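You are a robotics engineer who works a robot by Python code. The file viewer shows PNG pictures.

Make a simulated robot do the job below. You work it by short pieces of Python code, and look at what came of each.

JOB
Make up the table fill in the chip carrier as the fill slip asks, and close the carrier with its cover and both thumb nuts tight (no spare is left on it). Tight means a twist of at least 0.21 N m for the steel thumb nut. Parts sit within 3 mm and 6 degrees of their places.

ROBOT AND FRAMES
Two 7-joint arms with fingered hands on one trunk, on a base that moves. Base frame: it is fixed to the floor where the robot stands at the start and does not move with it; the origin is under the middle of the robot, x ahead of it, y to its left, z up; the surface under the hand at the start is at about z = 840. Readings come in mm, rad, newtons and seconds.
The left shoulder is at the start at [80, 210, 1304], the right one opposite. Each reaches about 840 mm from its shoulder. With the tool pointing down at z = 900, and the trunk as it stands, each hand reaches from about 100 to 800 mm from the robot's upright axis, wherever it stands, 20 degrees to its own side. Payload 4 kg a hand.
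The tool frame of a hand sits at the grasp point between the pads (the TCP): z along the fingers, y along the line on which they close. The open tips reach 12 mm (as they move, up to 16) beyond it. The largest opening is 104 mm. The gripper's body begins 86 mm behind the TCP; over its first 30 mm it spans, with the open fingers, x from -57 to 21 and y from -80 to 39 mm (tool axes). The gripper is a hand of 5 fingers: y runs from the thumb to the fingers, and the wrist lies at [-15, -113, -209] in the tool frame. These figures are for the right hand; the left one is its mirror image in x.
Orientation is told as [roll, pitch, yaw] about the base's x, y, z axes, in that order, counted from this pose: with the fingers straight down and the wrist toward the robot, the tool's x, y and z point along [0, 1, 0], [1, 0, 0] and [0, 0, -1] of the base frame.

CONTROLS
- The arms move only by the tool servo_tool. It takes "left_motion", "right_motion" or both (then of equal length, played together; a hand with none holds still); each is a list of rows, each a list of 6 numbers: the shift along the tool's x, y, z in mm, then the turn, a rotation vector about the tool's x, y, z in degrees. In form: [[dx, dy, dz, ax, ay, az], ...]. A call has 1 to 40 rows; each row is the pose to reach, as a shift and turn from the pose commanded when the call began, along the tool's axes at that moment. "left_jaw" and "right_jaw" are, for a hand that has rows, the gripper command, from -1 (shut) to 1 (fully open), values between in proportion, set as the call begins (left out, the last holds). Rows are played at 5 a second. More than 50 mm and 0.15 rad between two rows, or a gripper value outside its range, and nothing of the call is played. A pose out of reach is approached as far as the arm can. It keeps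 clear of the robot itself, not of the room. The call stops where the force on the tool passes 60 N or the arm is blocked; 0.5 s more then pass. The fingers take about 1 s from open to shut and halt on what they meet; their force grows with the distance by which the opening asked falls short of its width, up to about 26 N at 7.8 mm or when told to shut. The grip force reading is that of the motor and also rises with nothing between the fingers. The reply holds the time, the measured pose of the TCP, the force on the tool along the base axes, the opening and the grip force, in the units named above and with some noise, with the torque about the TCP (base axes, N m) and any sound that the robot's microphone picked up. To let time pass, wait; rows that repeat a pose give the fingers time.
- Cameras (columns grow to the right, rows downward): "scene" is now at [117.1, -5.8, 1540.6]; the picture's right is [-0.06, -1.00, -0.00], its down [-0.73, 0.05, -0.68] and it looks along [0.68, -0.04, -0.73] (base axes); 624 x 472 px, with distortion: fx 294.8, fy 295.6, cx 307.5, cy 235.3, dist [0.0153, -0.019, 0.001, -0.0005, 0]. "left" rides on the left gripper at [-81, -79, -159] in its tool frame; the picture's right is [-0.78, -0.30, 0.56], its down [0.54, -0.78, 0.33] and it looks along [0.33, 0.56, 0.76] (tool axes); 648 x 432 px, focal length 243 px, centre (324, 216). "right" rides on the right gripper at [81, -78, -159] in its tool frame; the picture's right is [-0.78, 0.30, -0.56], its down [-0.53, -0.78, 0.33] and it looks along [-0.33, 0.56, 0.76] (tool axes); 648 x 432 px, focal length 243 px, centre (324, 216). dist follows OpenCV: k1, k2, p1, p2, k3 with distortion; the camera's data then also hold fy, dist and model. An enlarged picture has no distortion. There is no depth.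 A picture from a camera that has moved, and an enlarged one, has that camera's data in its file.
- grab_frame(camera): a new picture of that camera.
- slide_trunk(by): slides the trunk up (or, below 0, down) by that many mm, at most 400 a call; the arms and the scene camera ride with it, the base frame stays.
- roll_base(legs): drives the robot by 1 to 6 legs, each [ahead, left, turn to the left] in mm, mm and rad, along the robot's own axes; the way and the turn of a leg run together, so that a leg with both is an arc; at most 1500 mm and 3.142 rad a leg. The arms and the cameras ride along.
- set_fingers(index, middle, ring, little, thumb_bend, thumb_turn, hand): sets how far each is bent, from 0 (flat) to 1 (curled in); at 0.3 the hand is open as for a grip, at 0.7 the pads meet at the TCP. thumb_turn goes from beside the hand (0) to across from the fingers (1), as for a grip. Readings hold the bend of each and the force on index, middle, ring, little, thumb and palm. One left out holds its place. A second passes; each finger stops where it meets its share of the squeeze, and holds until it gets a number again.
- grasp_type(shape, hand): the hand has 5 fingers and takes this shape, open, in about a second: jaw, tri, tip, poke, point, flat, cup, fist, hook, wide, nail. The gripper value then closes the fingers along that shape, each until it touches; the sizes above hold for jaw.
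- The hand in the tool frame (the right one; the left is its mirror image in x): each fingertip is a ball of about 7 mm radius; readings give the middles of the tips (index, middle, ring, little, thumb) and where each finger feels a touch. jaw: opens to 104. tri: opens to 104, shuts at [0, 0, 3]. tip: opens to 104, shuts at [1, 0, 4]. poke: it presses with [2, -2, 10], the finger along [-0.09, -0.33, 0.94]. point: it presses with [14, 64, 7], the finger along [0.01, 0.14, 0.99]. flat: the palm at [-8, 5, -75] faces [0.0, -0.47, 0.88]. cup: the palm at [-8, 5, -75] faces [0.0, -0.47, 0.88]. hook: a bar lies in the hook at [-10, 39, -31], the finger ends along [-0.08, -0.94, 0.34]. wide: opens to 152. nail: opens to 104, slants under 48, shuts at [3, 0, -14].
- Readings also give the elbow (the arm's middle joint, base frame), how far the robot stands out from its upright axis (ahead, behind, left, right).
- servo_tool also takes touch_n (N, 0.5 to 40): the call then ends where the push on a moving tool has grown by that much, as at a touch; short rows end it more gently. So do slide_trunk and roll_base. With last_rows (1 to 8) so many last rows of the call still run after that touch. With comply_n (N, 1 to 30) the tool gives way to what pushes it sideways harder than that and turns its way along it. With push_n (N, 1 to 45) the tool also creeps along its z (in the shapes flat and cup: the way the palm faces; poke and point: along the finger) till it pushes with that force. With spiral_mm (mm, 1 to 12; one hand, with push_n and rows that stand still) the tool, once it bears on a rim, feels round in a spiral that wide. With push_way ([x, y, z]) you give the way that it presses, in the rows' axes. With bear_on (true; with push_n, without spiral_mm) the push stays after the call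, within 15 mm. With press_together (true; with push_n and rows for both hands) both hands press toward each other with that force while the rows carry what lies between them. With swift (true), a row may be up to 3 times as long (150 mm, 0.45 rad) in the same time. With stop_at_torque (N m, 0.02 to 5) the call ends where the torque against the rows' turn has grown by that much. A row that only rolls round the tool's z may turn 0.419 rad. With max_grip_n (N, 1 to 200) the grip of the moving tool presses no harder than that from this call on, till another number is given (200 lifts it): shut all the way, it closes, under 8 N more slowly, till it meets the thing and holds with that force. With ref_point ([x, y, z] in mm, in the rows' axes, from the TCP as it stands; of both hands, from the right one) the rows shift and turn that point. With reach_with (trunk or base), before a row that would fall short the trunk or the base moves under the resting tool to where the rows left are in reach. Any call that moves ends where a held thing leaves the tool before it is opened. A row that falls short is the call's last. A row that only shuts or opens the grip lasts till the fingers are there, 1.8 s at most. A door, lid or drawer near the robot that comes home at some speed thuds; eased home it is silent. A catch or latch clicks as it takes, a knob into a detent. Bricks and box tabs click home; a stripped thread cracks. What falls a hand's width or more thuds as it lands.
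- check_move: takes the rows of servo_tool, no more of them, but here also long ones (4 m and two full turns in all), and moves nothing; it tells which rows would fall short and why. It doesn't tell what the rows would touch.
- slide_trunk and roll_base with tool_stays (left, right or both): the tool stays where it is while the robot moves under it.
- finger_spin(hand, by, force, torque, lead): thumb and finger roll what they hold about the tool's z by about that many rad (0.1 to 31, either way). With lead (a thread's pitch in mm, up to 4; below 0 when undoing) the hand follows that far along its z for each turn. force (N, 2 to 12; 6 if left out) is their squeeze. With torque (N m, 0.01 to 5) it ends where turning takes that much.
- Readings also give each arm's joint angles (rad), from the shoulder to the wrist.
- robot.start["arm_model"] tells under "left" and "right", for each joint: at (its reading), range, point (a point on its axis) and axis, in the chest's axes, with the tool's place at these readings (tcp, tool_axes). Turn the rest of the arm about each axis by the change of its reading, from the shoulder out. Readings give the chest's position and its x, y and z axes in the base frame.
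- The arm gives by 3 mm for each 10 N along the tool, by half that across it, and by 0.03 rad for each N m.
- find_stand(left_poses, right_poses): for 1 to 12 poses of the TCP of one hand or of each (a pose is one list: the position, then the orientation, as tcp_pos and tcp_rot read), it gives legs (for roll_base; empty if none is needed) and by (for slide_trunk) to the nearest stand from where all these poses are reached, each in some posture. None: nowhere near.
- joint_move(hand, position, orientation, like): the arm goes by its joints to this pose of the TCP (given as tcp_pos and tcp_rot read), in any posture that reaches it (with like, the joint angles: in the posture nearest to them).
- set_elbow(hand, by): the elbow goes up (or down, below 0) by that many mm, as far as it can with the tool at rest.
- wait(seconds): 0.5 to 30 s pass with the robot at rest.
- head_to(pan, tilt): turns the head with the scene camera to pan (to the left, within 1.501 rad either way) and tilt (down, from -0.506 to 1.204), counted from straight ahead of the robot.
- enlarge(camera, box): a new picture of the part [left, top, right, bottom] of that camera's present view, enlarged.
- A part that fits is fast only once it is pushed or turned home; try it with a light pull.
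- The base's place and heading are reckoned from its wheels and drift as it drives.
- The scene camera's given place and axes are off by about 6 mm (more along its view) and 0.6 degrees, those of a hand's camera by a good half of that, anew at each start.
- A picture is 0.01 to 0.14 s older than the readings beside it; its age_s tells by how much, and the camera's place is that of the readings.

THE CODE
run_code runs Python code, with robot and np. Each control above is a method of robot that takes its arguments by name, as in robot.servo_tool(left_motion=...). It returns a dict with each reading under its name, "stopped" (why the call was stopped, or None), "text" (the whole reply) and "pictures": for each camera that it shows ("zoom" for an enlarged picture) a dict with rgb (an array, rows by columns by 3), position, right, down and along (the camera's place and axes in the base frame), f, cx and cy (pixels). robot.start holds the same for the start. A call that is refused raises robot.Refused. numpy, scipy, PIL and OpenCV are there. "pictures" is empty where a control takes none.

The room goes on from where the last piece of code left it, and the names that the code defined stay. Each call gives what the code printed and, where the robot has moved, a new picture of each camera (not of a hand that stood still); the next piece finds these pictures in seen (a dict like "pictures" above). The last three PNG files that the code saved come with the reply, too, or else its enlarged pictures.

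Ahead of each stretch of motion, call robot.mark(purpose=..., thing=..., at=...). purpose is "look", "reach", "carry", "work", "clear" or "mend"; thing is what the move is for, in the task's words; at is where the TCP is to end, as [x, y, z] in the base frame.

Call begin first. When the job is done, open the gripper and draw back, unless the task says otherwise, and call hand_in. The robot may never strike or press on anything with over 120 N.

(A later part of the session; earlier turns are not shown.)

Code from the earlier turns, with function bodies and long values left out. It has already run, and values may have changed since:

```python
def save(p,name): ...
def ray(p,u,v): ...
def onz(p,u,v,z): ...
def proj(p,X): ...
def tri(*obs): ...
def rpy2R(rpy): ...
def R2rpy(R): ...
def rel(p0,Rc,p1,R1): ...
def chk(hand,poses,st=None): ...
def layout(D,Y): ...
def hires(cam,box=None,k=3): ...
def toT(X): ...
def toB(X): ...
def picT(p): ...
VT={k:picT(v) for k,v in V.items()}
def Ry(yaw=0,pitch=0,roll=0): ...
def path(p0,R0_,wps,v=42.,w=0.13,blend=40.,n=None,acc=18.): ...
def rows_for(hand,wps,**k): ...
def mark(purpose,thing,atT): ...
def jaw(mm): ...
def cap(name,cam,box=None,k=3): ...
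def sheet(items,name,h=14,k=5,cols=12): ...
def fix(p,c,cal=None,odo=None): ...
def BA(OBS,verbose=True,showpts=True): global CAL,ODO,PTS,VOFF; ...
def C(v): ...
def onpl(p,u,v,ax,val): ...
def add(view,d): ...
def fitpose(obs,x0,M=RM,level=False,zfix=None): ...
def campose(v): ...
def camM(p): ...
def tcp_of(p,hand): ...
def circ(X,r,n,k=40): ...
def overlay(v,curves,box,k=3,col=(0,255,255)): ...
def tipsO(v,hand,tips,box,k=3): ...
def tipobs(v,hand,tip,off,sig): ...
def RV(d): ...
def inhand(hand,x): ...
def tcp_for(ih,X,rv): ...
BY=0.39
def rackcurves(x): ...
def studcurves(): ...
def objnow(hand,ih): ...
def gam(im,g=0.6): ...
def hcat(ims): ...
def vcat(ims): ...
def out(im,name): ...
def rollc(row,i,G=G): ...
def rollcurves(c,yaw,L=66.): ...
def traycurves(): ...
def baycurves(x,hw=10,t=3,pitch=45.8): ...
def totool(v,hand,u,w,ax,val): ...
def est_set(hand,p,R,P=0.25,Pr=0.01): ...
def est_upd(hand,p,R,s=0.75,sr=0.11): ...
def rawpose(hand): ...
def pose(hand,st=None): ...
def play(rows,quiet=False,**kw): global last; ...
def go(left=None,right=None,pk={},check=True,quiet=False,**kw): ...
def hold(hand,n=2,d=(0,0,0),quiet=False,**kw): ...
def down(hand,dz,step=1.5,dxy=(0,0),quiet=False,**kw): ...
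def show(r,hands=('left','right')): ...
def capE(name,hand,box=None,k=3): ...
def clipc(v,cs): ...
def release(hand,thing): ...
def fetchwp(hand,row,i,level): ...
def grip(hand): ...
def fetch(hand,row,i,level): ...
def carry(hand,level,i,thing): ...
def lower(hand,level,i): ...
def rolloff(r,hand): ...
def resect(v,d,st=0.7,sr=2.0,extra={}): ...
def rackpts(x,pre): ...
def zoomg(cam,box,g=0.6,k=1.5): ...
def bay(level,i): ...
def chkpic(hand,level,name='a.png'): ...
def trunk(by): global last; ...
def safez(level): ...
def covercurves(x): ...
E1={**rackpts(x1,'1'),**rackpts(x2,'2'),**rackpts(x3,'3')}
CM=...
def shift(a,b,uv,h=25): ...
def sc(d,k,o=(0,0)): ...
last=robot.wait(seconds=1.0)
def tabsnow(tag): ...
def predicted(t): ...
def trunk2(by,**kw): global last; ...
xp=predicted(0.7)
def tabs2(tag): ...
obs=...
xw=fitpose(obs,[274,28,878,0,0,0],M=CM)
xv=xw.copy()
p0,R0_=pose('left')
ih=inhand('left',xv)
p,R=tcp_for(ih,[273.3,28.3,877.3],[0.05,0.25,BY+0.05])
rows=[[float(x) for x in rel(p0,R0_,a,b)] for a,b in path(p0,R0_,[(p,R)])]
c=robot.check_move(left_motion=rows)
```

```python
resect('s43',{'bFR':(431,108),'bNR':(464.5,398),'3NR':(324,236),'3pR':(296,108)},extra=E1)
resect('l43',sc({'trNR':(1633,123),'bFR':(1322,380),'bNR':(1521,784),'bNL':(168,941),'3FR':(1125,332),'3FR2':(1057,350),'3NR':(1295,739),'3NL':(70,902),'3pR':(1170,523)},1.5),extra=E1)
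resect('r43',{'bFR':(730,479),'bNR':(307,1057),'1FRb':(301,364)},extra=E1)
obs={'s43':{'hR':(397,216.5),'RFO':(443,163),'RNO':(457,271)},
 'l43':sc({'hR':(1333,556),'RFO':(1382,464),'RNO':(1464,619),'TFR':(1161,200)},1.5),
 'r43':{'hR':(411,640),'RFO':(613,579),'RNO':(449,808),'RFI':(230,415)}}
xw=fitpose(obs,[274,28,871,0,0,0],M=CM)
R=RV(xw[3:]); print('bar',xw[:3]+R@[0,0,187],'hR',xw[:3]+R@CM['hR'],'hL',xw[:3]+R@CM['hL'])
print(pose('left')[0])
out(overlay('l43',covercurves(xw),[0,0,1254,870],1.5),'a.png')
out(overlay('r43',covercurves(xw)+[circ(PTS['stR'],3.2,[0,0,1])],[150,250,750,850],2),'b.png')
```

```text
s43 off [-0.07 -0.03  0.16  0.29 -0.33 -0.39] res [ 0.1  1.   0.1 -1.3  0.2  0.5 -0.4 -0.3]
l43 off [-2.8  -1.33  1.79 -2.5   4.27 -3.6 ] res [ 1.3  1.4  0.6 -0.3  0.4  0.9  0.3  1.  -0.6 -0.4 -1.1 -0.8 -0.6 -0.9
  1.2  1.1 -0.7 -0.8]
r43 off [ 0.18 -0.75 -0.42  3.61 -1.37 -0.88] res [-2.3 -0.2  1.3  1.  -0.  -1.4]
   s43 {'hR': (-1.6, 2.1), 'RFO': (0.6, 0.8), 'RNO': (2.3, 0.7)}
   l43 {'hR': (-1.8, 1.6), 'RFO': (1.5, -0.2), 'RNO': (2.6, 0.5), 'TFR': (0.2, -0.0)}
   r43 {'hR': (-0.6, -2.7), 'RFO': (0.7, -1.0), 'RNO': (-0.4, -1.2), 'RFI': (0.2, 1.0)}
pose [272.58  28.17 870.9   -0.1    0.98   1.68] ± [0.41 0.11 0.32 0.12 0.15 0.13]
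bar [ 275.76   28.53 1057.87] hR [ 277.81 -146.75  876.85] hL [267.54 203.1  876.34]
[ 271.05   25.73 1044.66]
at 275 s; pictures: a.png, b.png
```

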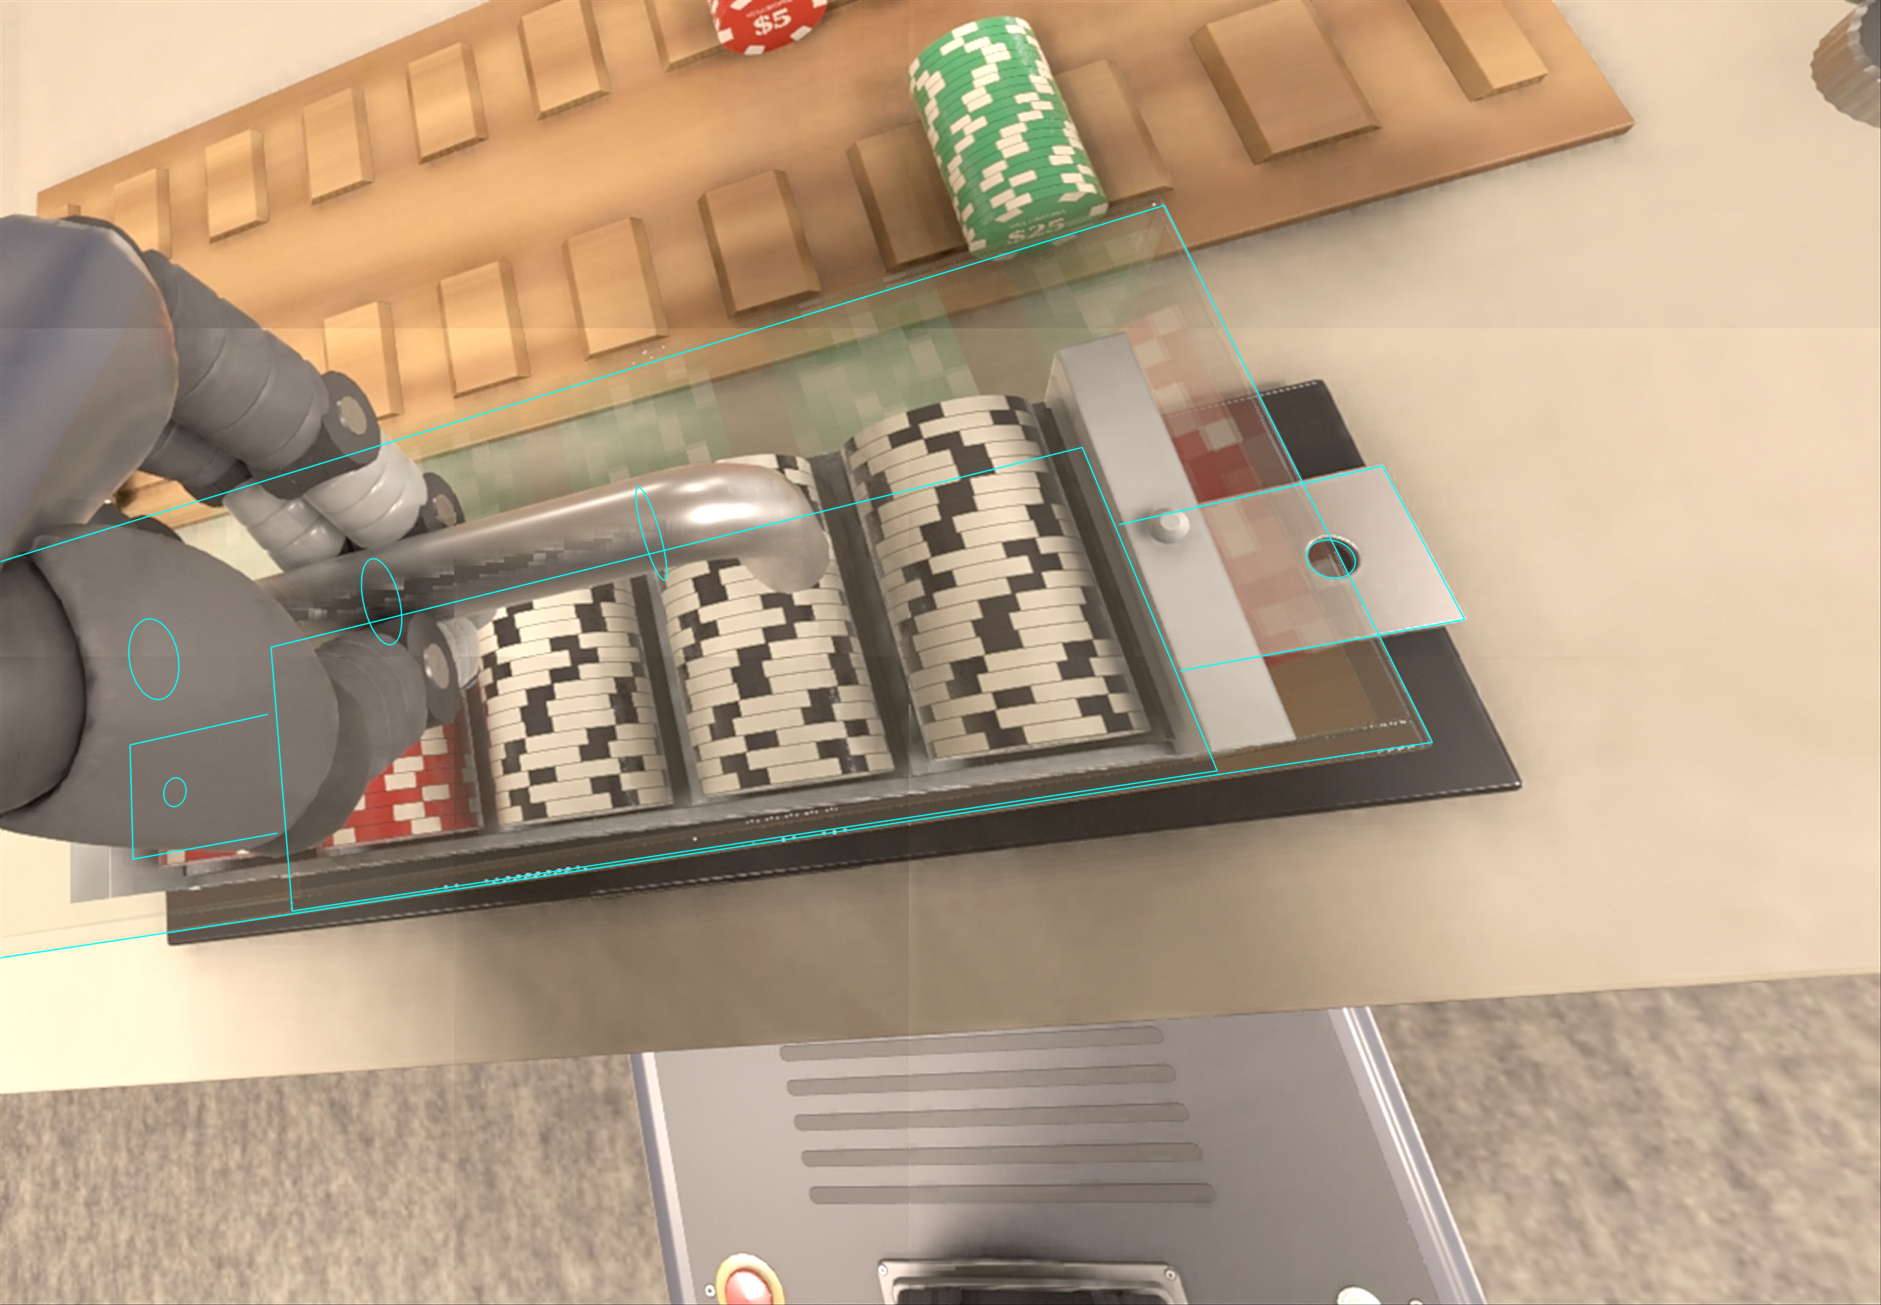

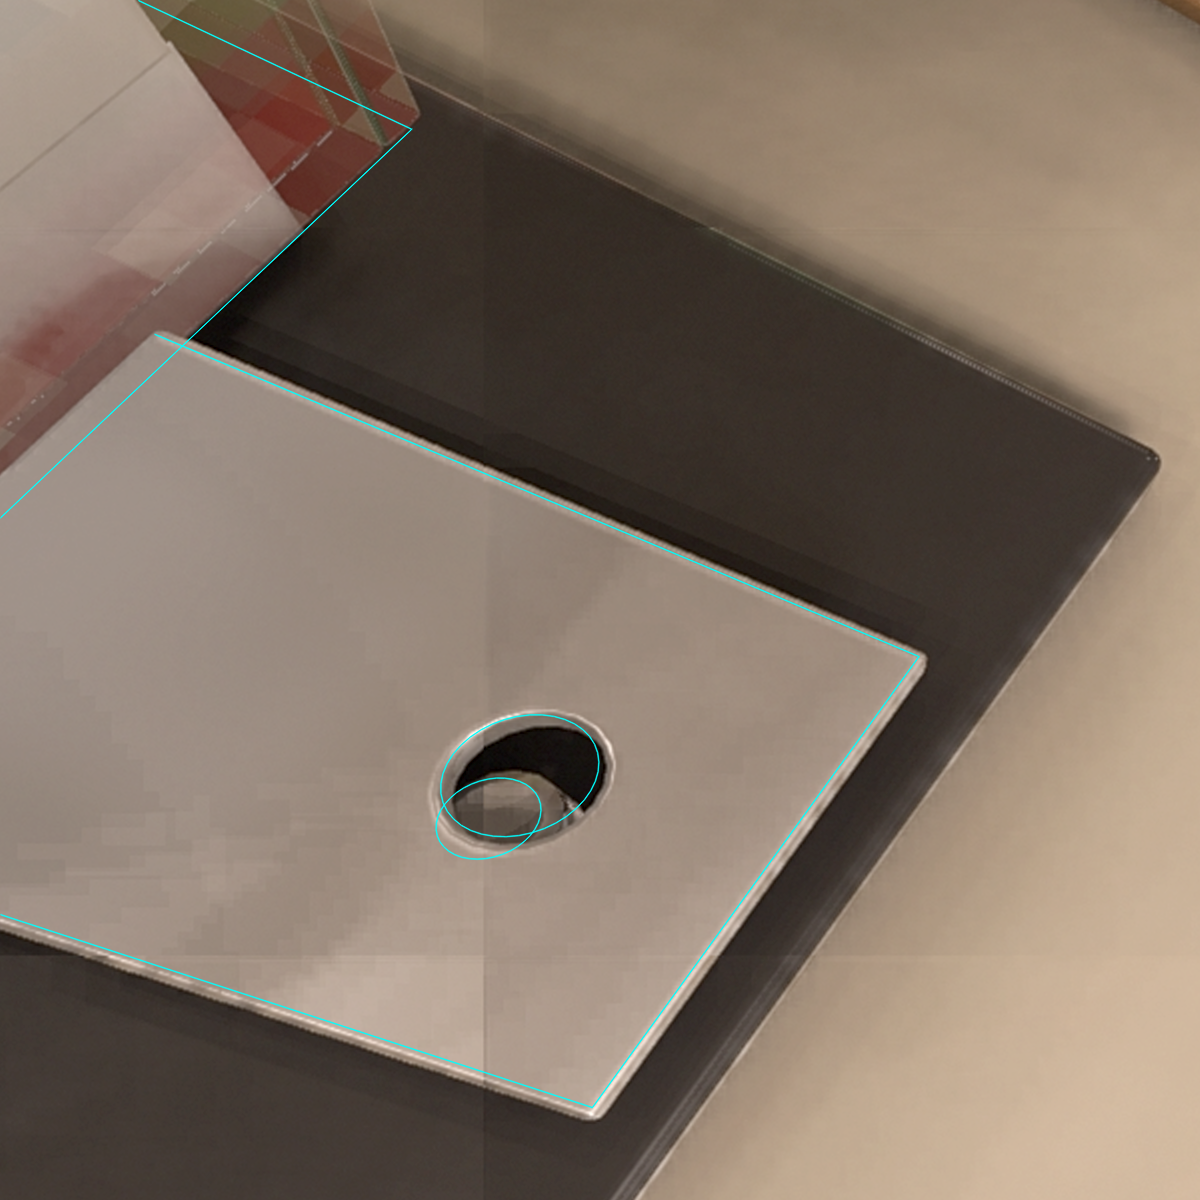

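```python
xv=xw.copy(); p0,R0_=pose('left')
R=RV([0,0,-1.1])@R0_
ctr=np.array([272.9,28.3,p0[2]]); p=ctr+RV([0,0,-1.1])@(p0-ctr)+[0,0.3,0.3]
rows=[[float(x) for x in rel(p0,R0_,p,R)]]
c=robot.check_move(left_motion=rows); print(p,np.degrees(R2rpy(R)),rows,c['text'][:200]); assert 'every row is in reach' in c['text']
mark('carry','cover',[p[0],p[1],p[2]-19])
play({'left':rows})
cap('r44a','right',[60,260,150,320],6)
save(VT['r44a'],'a.png')
print(last['left_fingertips'])
tabs2('44')
```

```text
[ 271.     26.07 1044.96] [-7.24  6.72 13.5 ] [[0.29674539405292405, 0.0020129373816459894, -0.342429621087018, 0.13765098170752016, 0.12864624406070968, 1.0837445968142259]] every row is in reach
left fingertips at the last pose, as now bent (base frame): [[592.0, 34.0, 1042.0], [584.0, 49.0, 1044.0], [584.0, 74.0, 1107.0], [582.0, 86.0, 1111.0], [584.0, 40.0, 1044.0]]
t=275.9 
  left T [ 271.5   26.8 1045.8] rpy [-7.16  6.7  13.58] F [0.0, 0.3, -7.3] M [0.01, 0.04, -0.03] open 0.3 ff [10.5, 2.6, 0.0, 32.0, 0.0] elb [  15.   33. 1011.]
   touch [[-9.5, 7.0, -11.7], [9.1, 11.2, -12.5], None, None, [-0.6, -1.8, -4.4]]
[[-7.7, 4.3, 3.4], [8.7, -1.8, 0.3], [24.5, -4.0, -66.2], [36.5, -5.3, -71.4], [0.1, -2.6, 0.7]]
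s44 {'stR': (390.0, 232.0), 'bFR': (430.0, 108.0), 'bNR': (463.0, 396.0), '1NRb': (255.0, 349.0), '1FRb': (241.0, 149.0), '3NR': (323.0, 235.0), '3pR': (294.0, 107.0)}
l44 {'trNR': (1609.0, 107.0), 'stR': (1316.0, 558.0), 'stL': (183.0, 787.0), 'bFR': (1308.0, 365.0), 'bNR': (1514.0, 763.0), 'bNL': (173.0, 951.0), '1NRb': (1154.0, 744.0), '1FRb': (1052.0, 483.0), '3NL': (74.0, 909.0), '3FR': (1104.0, 317.0), '3FR2': (1037.0, 335.0), '3NR': (1280.0, 713.0), '3pR': (1152.0, 503.0)}
r44 {'stR': (391.0, 652.0), 'bFR': (726.0, 472.0), 'bNR': (306.0, 1052.0), '1FRb': (296.0, 355.0)}
at 276 s; pictures: scene, a.png, b.png, c.png
```

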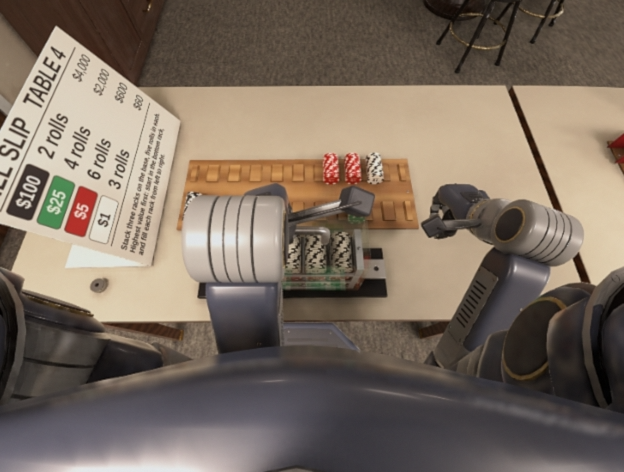

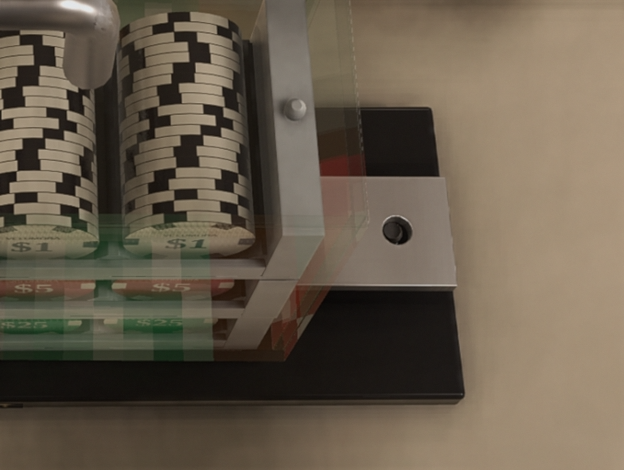

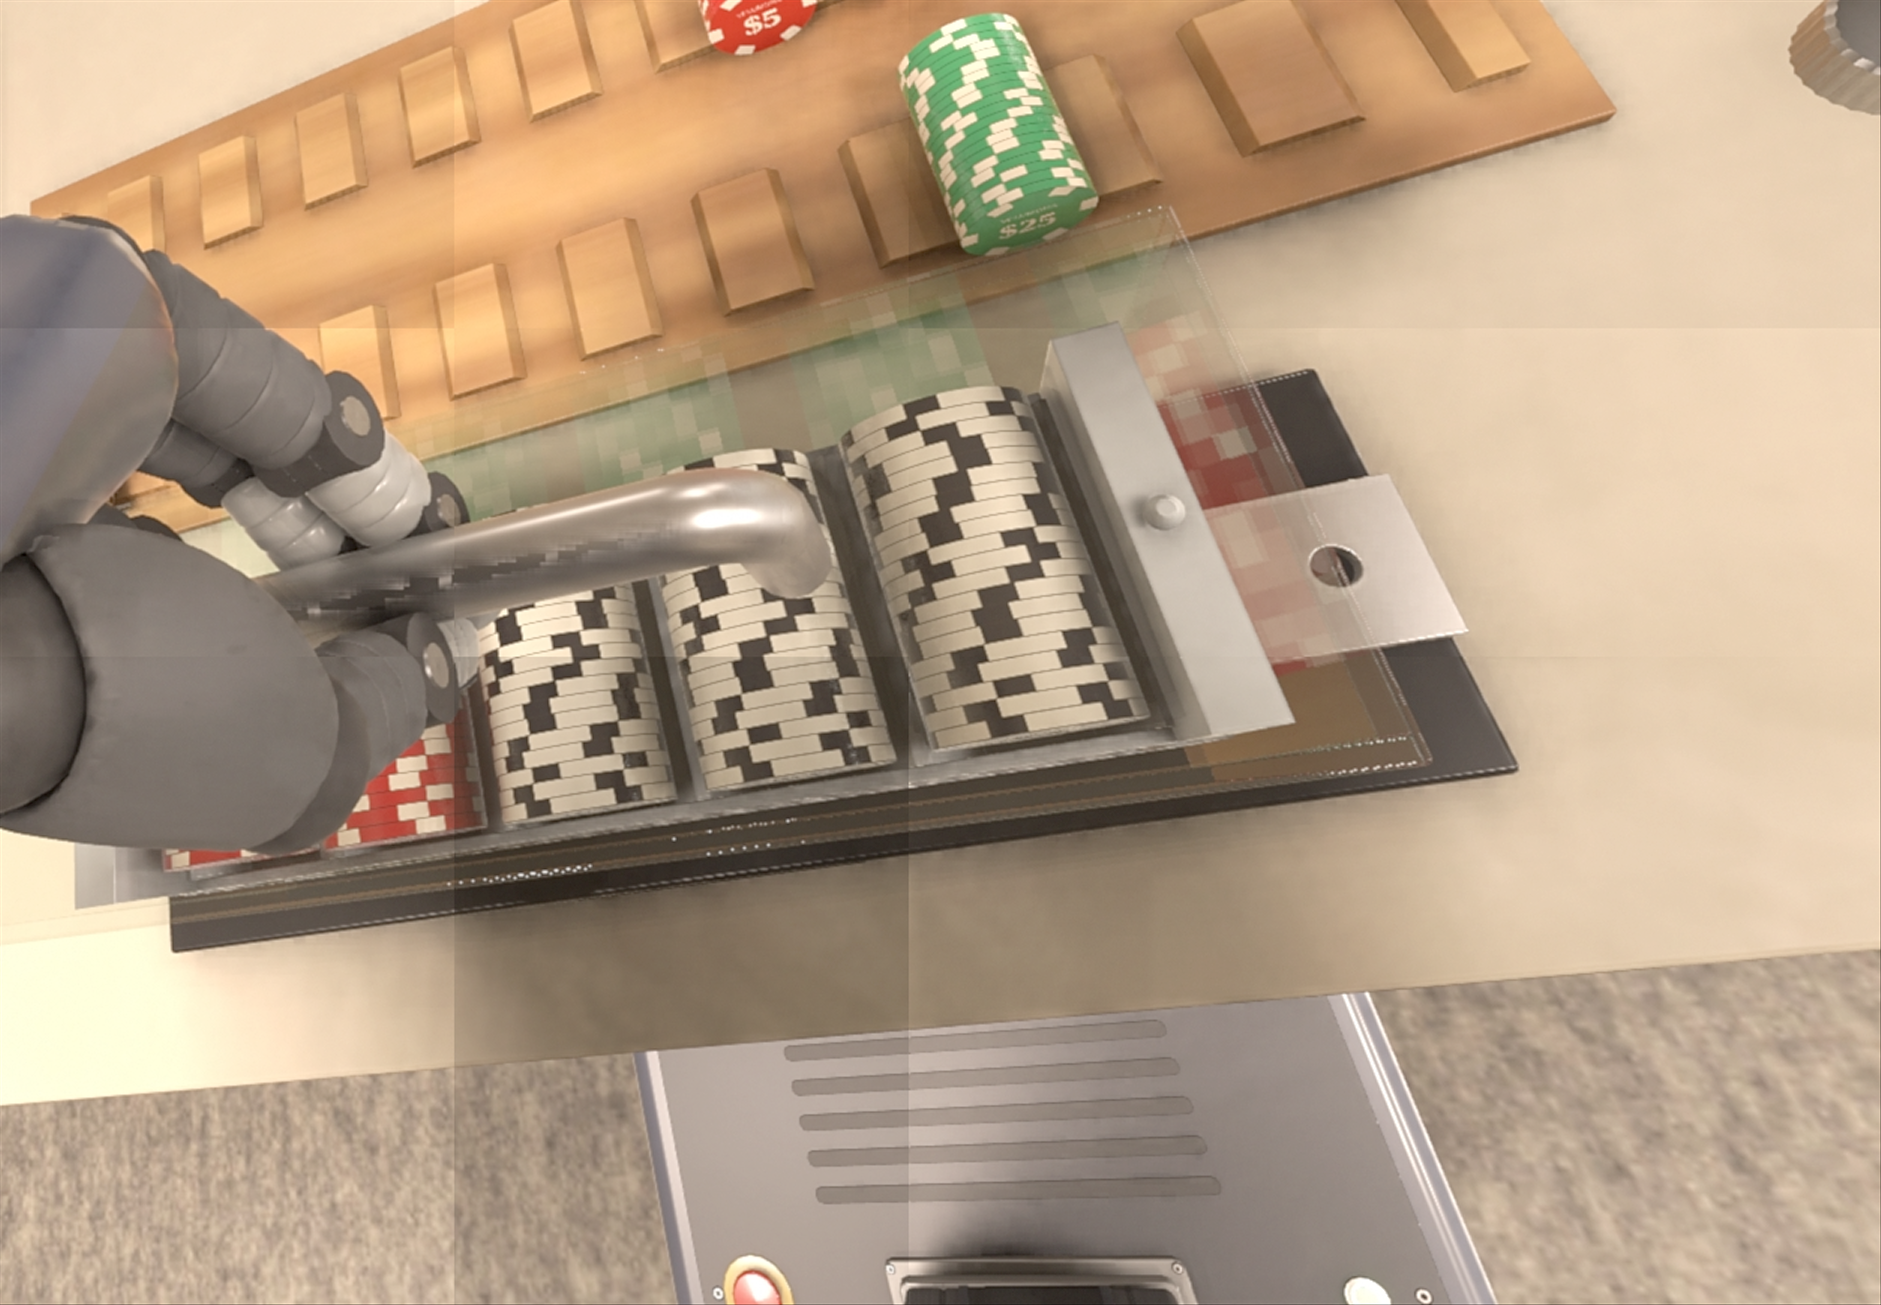

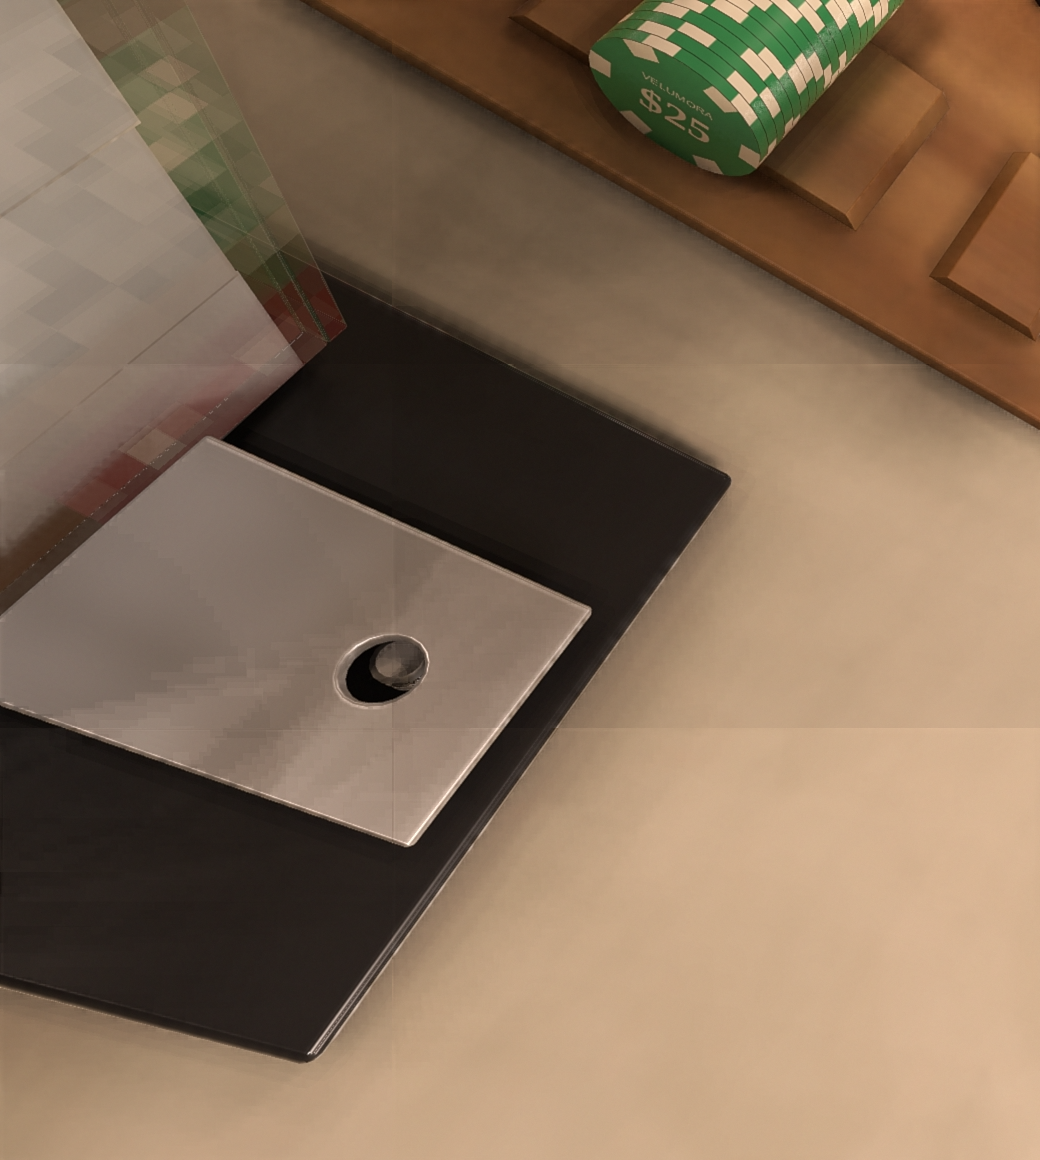

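```python
resect('s44',{'bFR':(431,108),'bNR':(464.5,398),'3NR':(324,236),'3pR':(296,108)},extra=E1)
resect('l44',sc({'trNR':(1615,111),'bFR':(1313,369),'bNR':(1517,767),'bNL':(172,949),'3FR':(1118,322),'3FR2':(1051,340),'3NR':(1294,722),'3NL':(75,908),'3pR':(1165,510)},1.5),extra=E1)
resect('r44',{'bFR':(731,479),'bNR':(308,1055),'1FRb':(302,364),'stR':(399,659)},extra=E1)
obs={'s44':{'hR':(397,230),'RFO':(444.5,177),'RNO':(455,286)},
 'l44':sc({'hR':(1337,566),'RFO':(1389,475),'RNO':(1467,631),'TFR':(1172,206)},1.5),
 'r44':{'hR':(381,671),'RFO':(591,610),'RNO':(411,846),'RFI':(207,435)}}
xw=fitpose(obs,[274,28,871,0,0,0],M=CM)
R=RV(xw[3:]); print('bar',xw[:3]+R@[0,0,187],'hR',xw[:3]+R@CM['hR'],'hL',xw[:3]+R@CM['hL'])
print(pose('left')[0])
out(overlay('l44',covercurves(xw),[0,480,420,700],4),'a.png')
out(overlay('l44',[],[0,480,420,700],4),'b.png')
out(overlay('l44',covercurves(xw),[680,400,1100,620],4),'c.png')
```

```text
s44 off [-0.12 -0.06  0.17  0.33 -0.44 -0.38] res [ 0.1  1.1  0.1 -1.3  0.2  0.4 -0.5 -0.3]
l44 off [-2.7  -0.99  1.19 -3.55  3.9  -5.01] res [ 0.9  1.1  0.5 -0.1  0.8  0.9  0.2  0.7 -0.8 -0.6 -1.3 -0.3 -1.  -0.9
  1.1  1.2 -0.2 -0.9]
r44 off [-0.02 -1.02 -0.92  2.61 -0.95 -0.63] res [-2.  -0.4  3.7  1.8  0.9 -1.2 -2.1 -0.3]
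   s44 {'hR': (-1.2, 3.0), 'RFO': (1.9, 2.5), 'RNO': (3.2, 2.6)}
   l44 {'hR': (-2.6, 0.6), 'RFO': (0.4, -1.5), 'RNO': (2.1, -0.0), 'TFR': (0.2, -0.0)}
   r44 {'hR': (-1.0, -3.4), 'RFO': (1.2, -1.1), 'RNO': (-0.5, -0.7), 'RFI': (0.1, 1.0)}
pose [273.05  28.85 872.34   0.05   0.81  -0.28] ± [0.39 0.1  0.32 0.12 0.15 0.12]
bar [ 275.68   28.67 1059.32] hR [ 272.27 -146.16  877.89] hL [273.99 203.84 878.19]
[ 271.24   26.28 1044.94]
at 276 s; pictures: a.png, b.png, c.png
```

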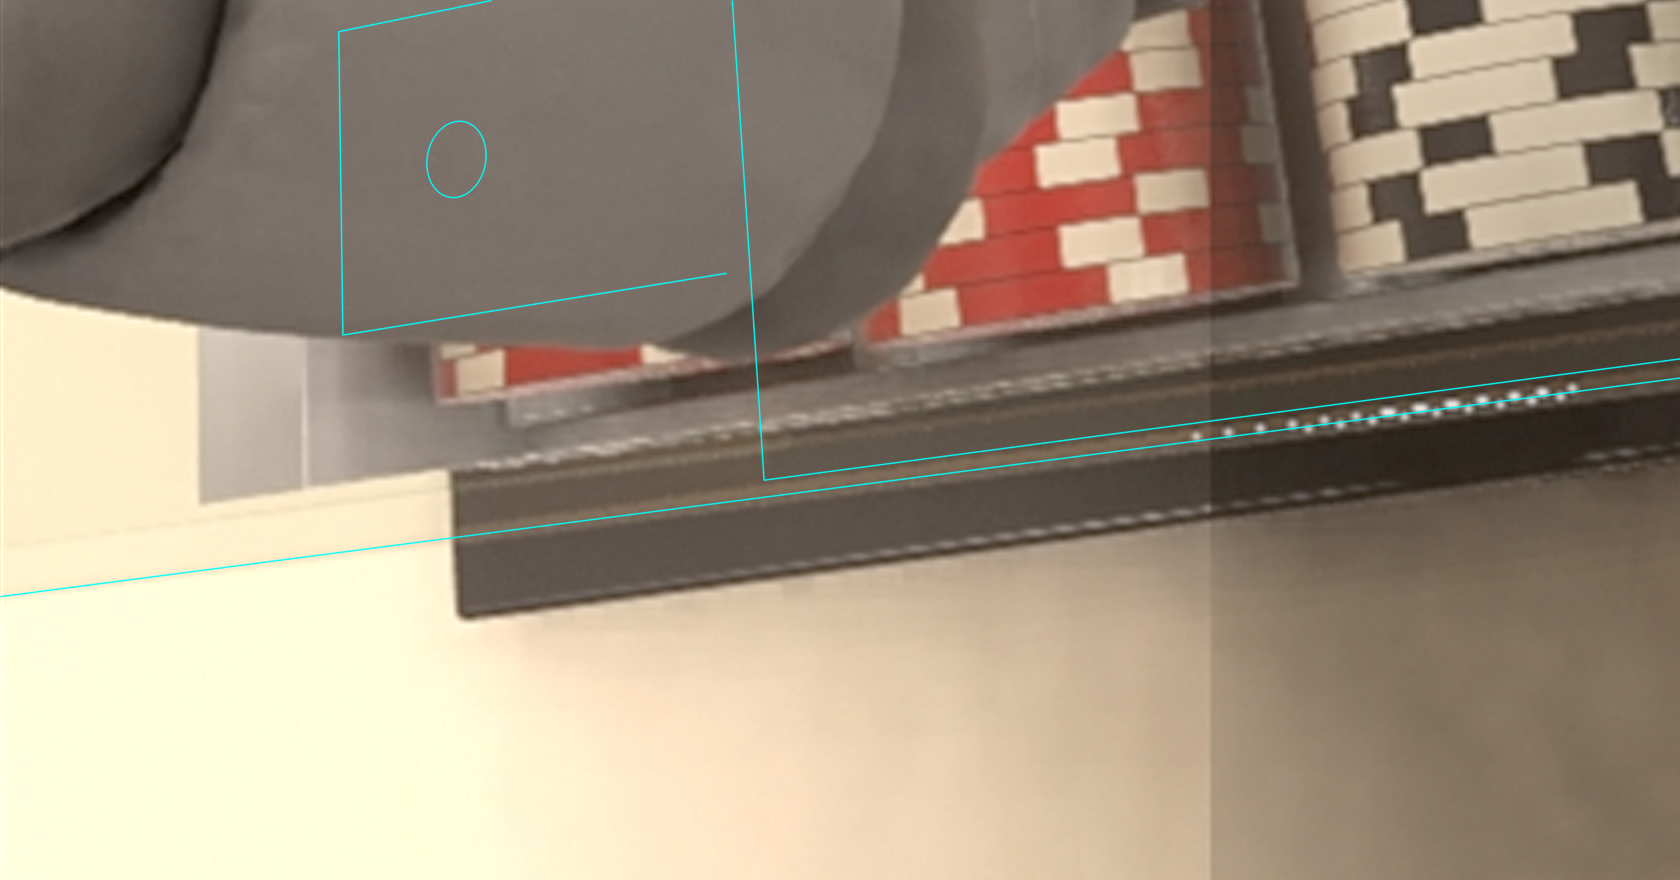

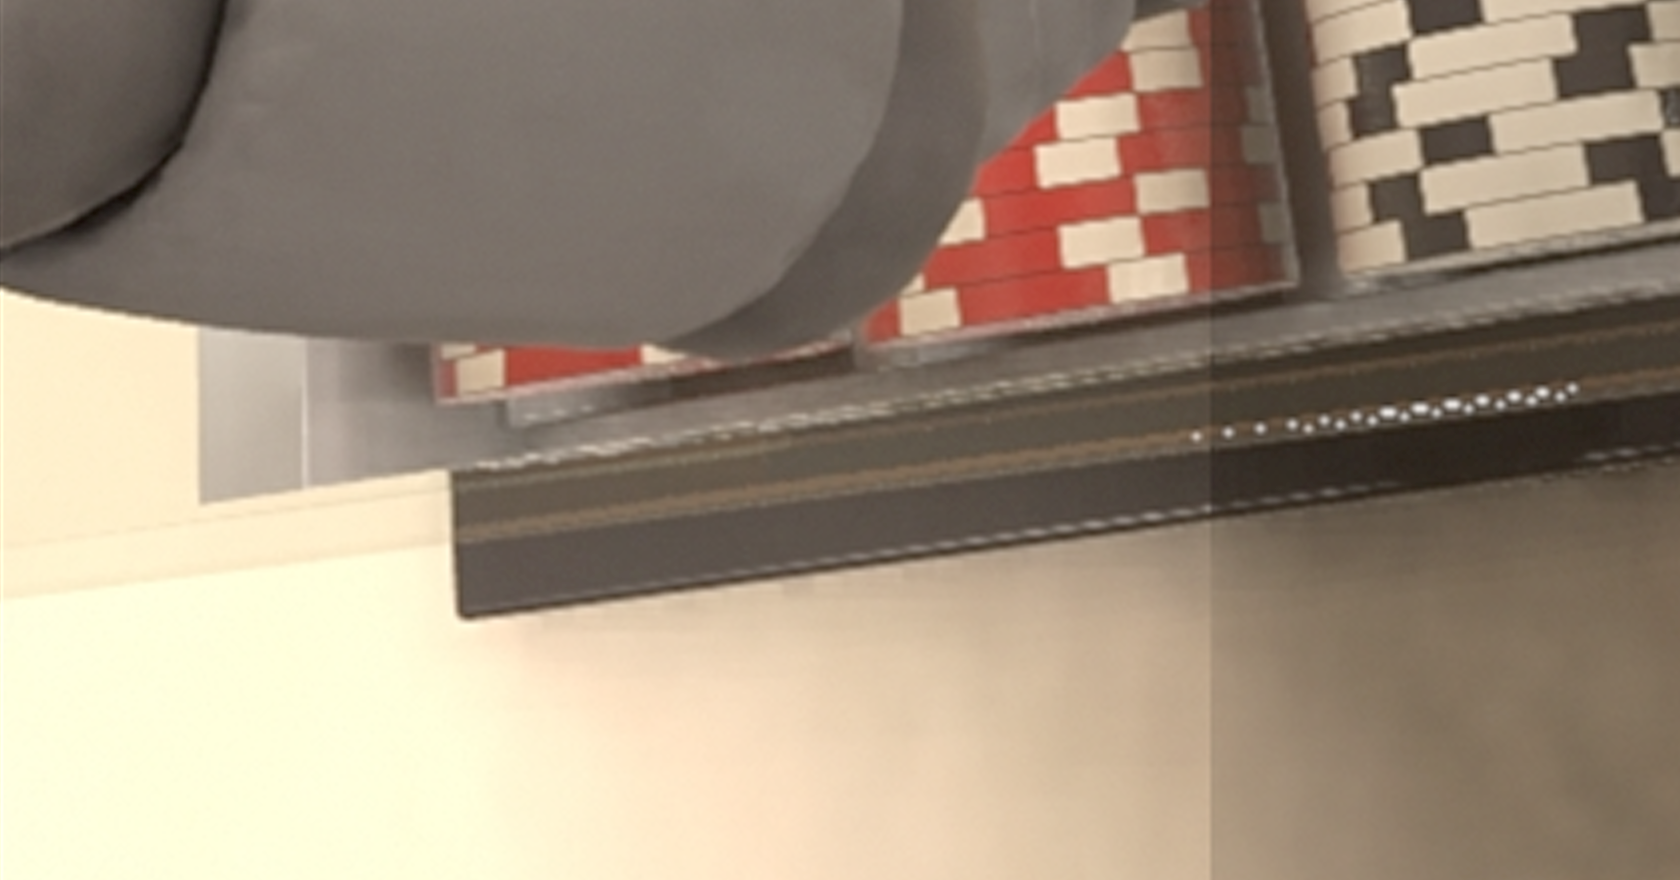

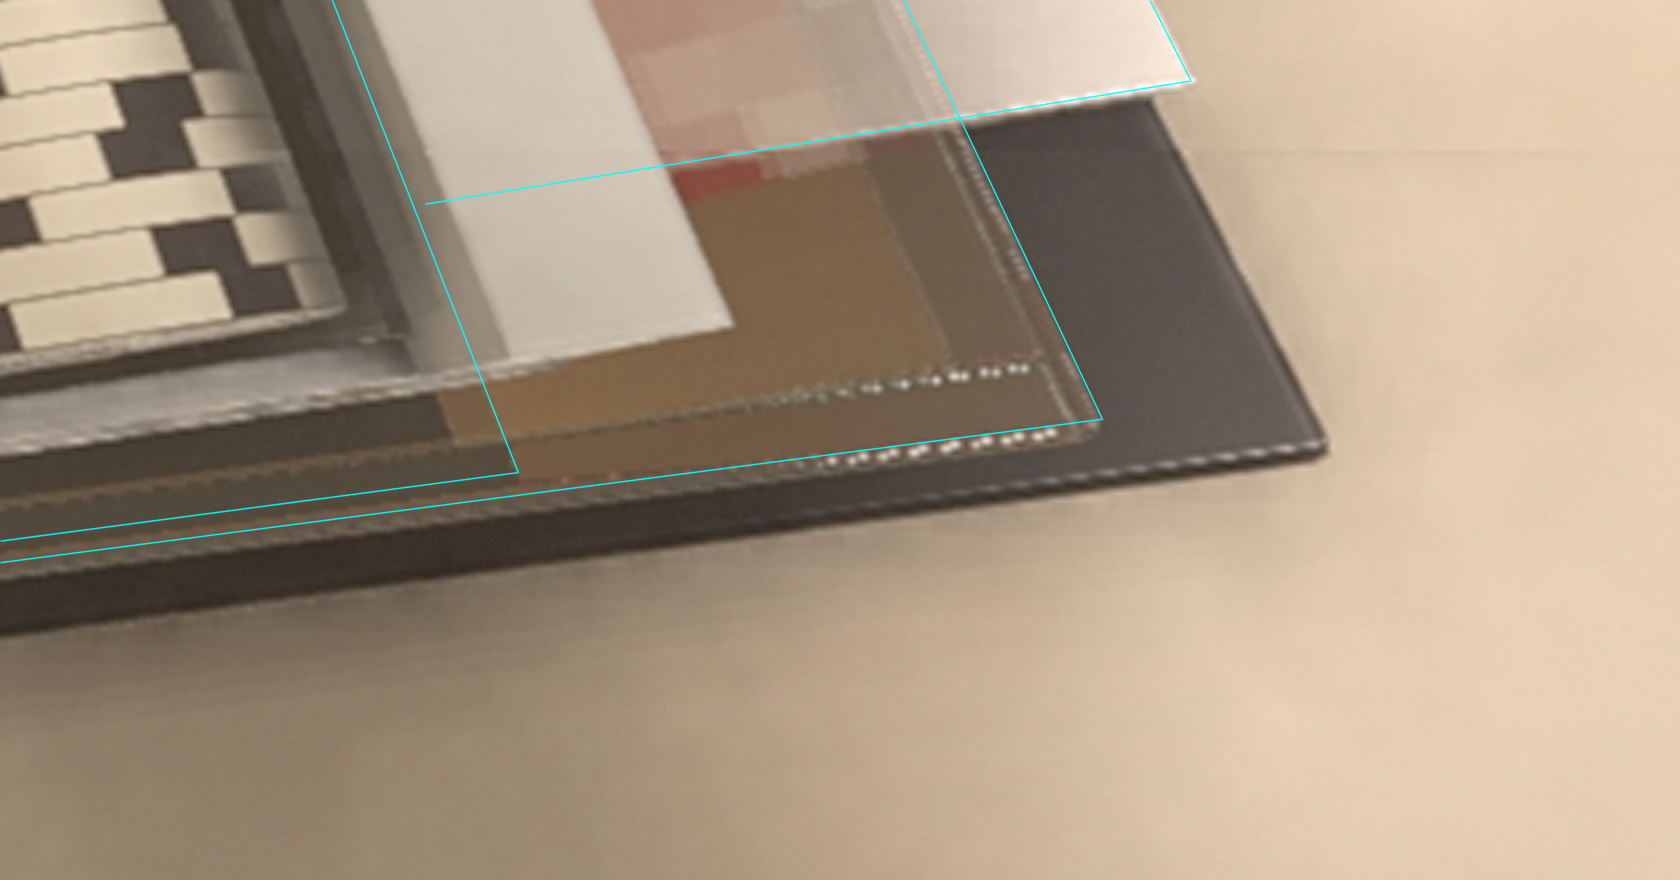

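```python
xv=xw.copy(); p0,R0_=pose('left')
a=0.5
R=RV([0,0,a])@R0_
ctr=np.array([273.1,28.3,p0[2]]); p=ctr+RV([0,0,a])@(p0-ctr)+[0,-0.3,0]
rows=[[float(x) for x in rel(p0,R0_,p,R)]]
c=robot.check_move(left_motion=rows); assert 'every row is in reach' in c['text']
play({'left':rows})
print(last['left_fingertips'])
tabs2('45')
out(vcat([overlay('l45',[],[0,540,420,660],3),overlay('l45',[],[680,280,1100,560],3)]),'b.png')
```

```text
t=276.5 
  left T [ 271.9   25.6 1044.8] rpy [-7.28  6.36 14.15] F [-0.1, -0.3, -6.8] M [-0.02, -0.02, 0.01] open 0.3 ff [10.9, 2.4, 0.0, 31.7, 0.0] elb [  15.   34. 1008.]
   touch [[-8.8, 8.6, -11.6], [8.7, 11.1, -12.7], None, None, [0.0, -2.9, -4.9]]
[[-7.7, 4.3, 3.4], [8.7, -1.8, 0.3], [24.5, -4.0, -66.2], [36.5, -5.3, -71.4], [0.1, -2.6, 0.7]]
s45 {'stR': (390.0, 231.0), 'bFR': (430.0, 108.0), 'bNR': (463.0, 395.0), '1NRb': (255.0, 348.0), '1FRb': (241.0, 148.0), '3NR': (323.0, 235.0), '3pR': (294.0, 106.0)}
l45 {'trNR': (1618.0, 117.0), 'stR': (1319.0, 568.0), 'stL': (183.0, 784.0), 'bFR': (1312.0, 373.0), 'bNR': (1516.0, 775.0), 'bNL': (171.0, 949.0), '1NRb': (1155.0, 752.0), '1FRb': (1054.0, 489.0), '3NL': (72.0, 907.0), '3FR': (1108.0, 325.0), '3FR2': (1040.0, 343.0), '3NR': (1280.0, 725.0), '3pR': (1153.0, 512.0)}
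r45 {'stR': (390.0, 652.0), 'bFR': (725.0, 472.0), 'bNR': (306.0, 1052.0), '1FRb': (295.0, 355.0)}
at 276 s; pictures: scene, a.png, c.png, b.png
```

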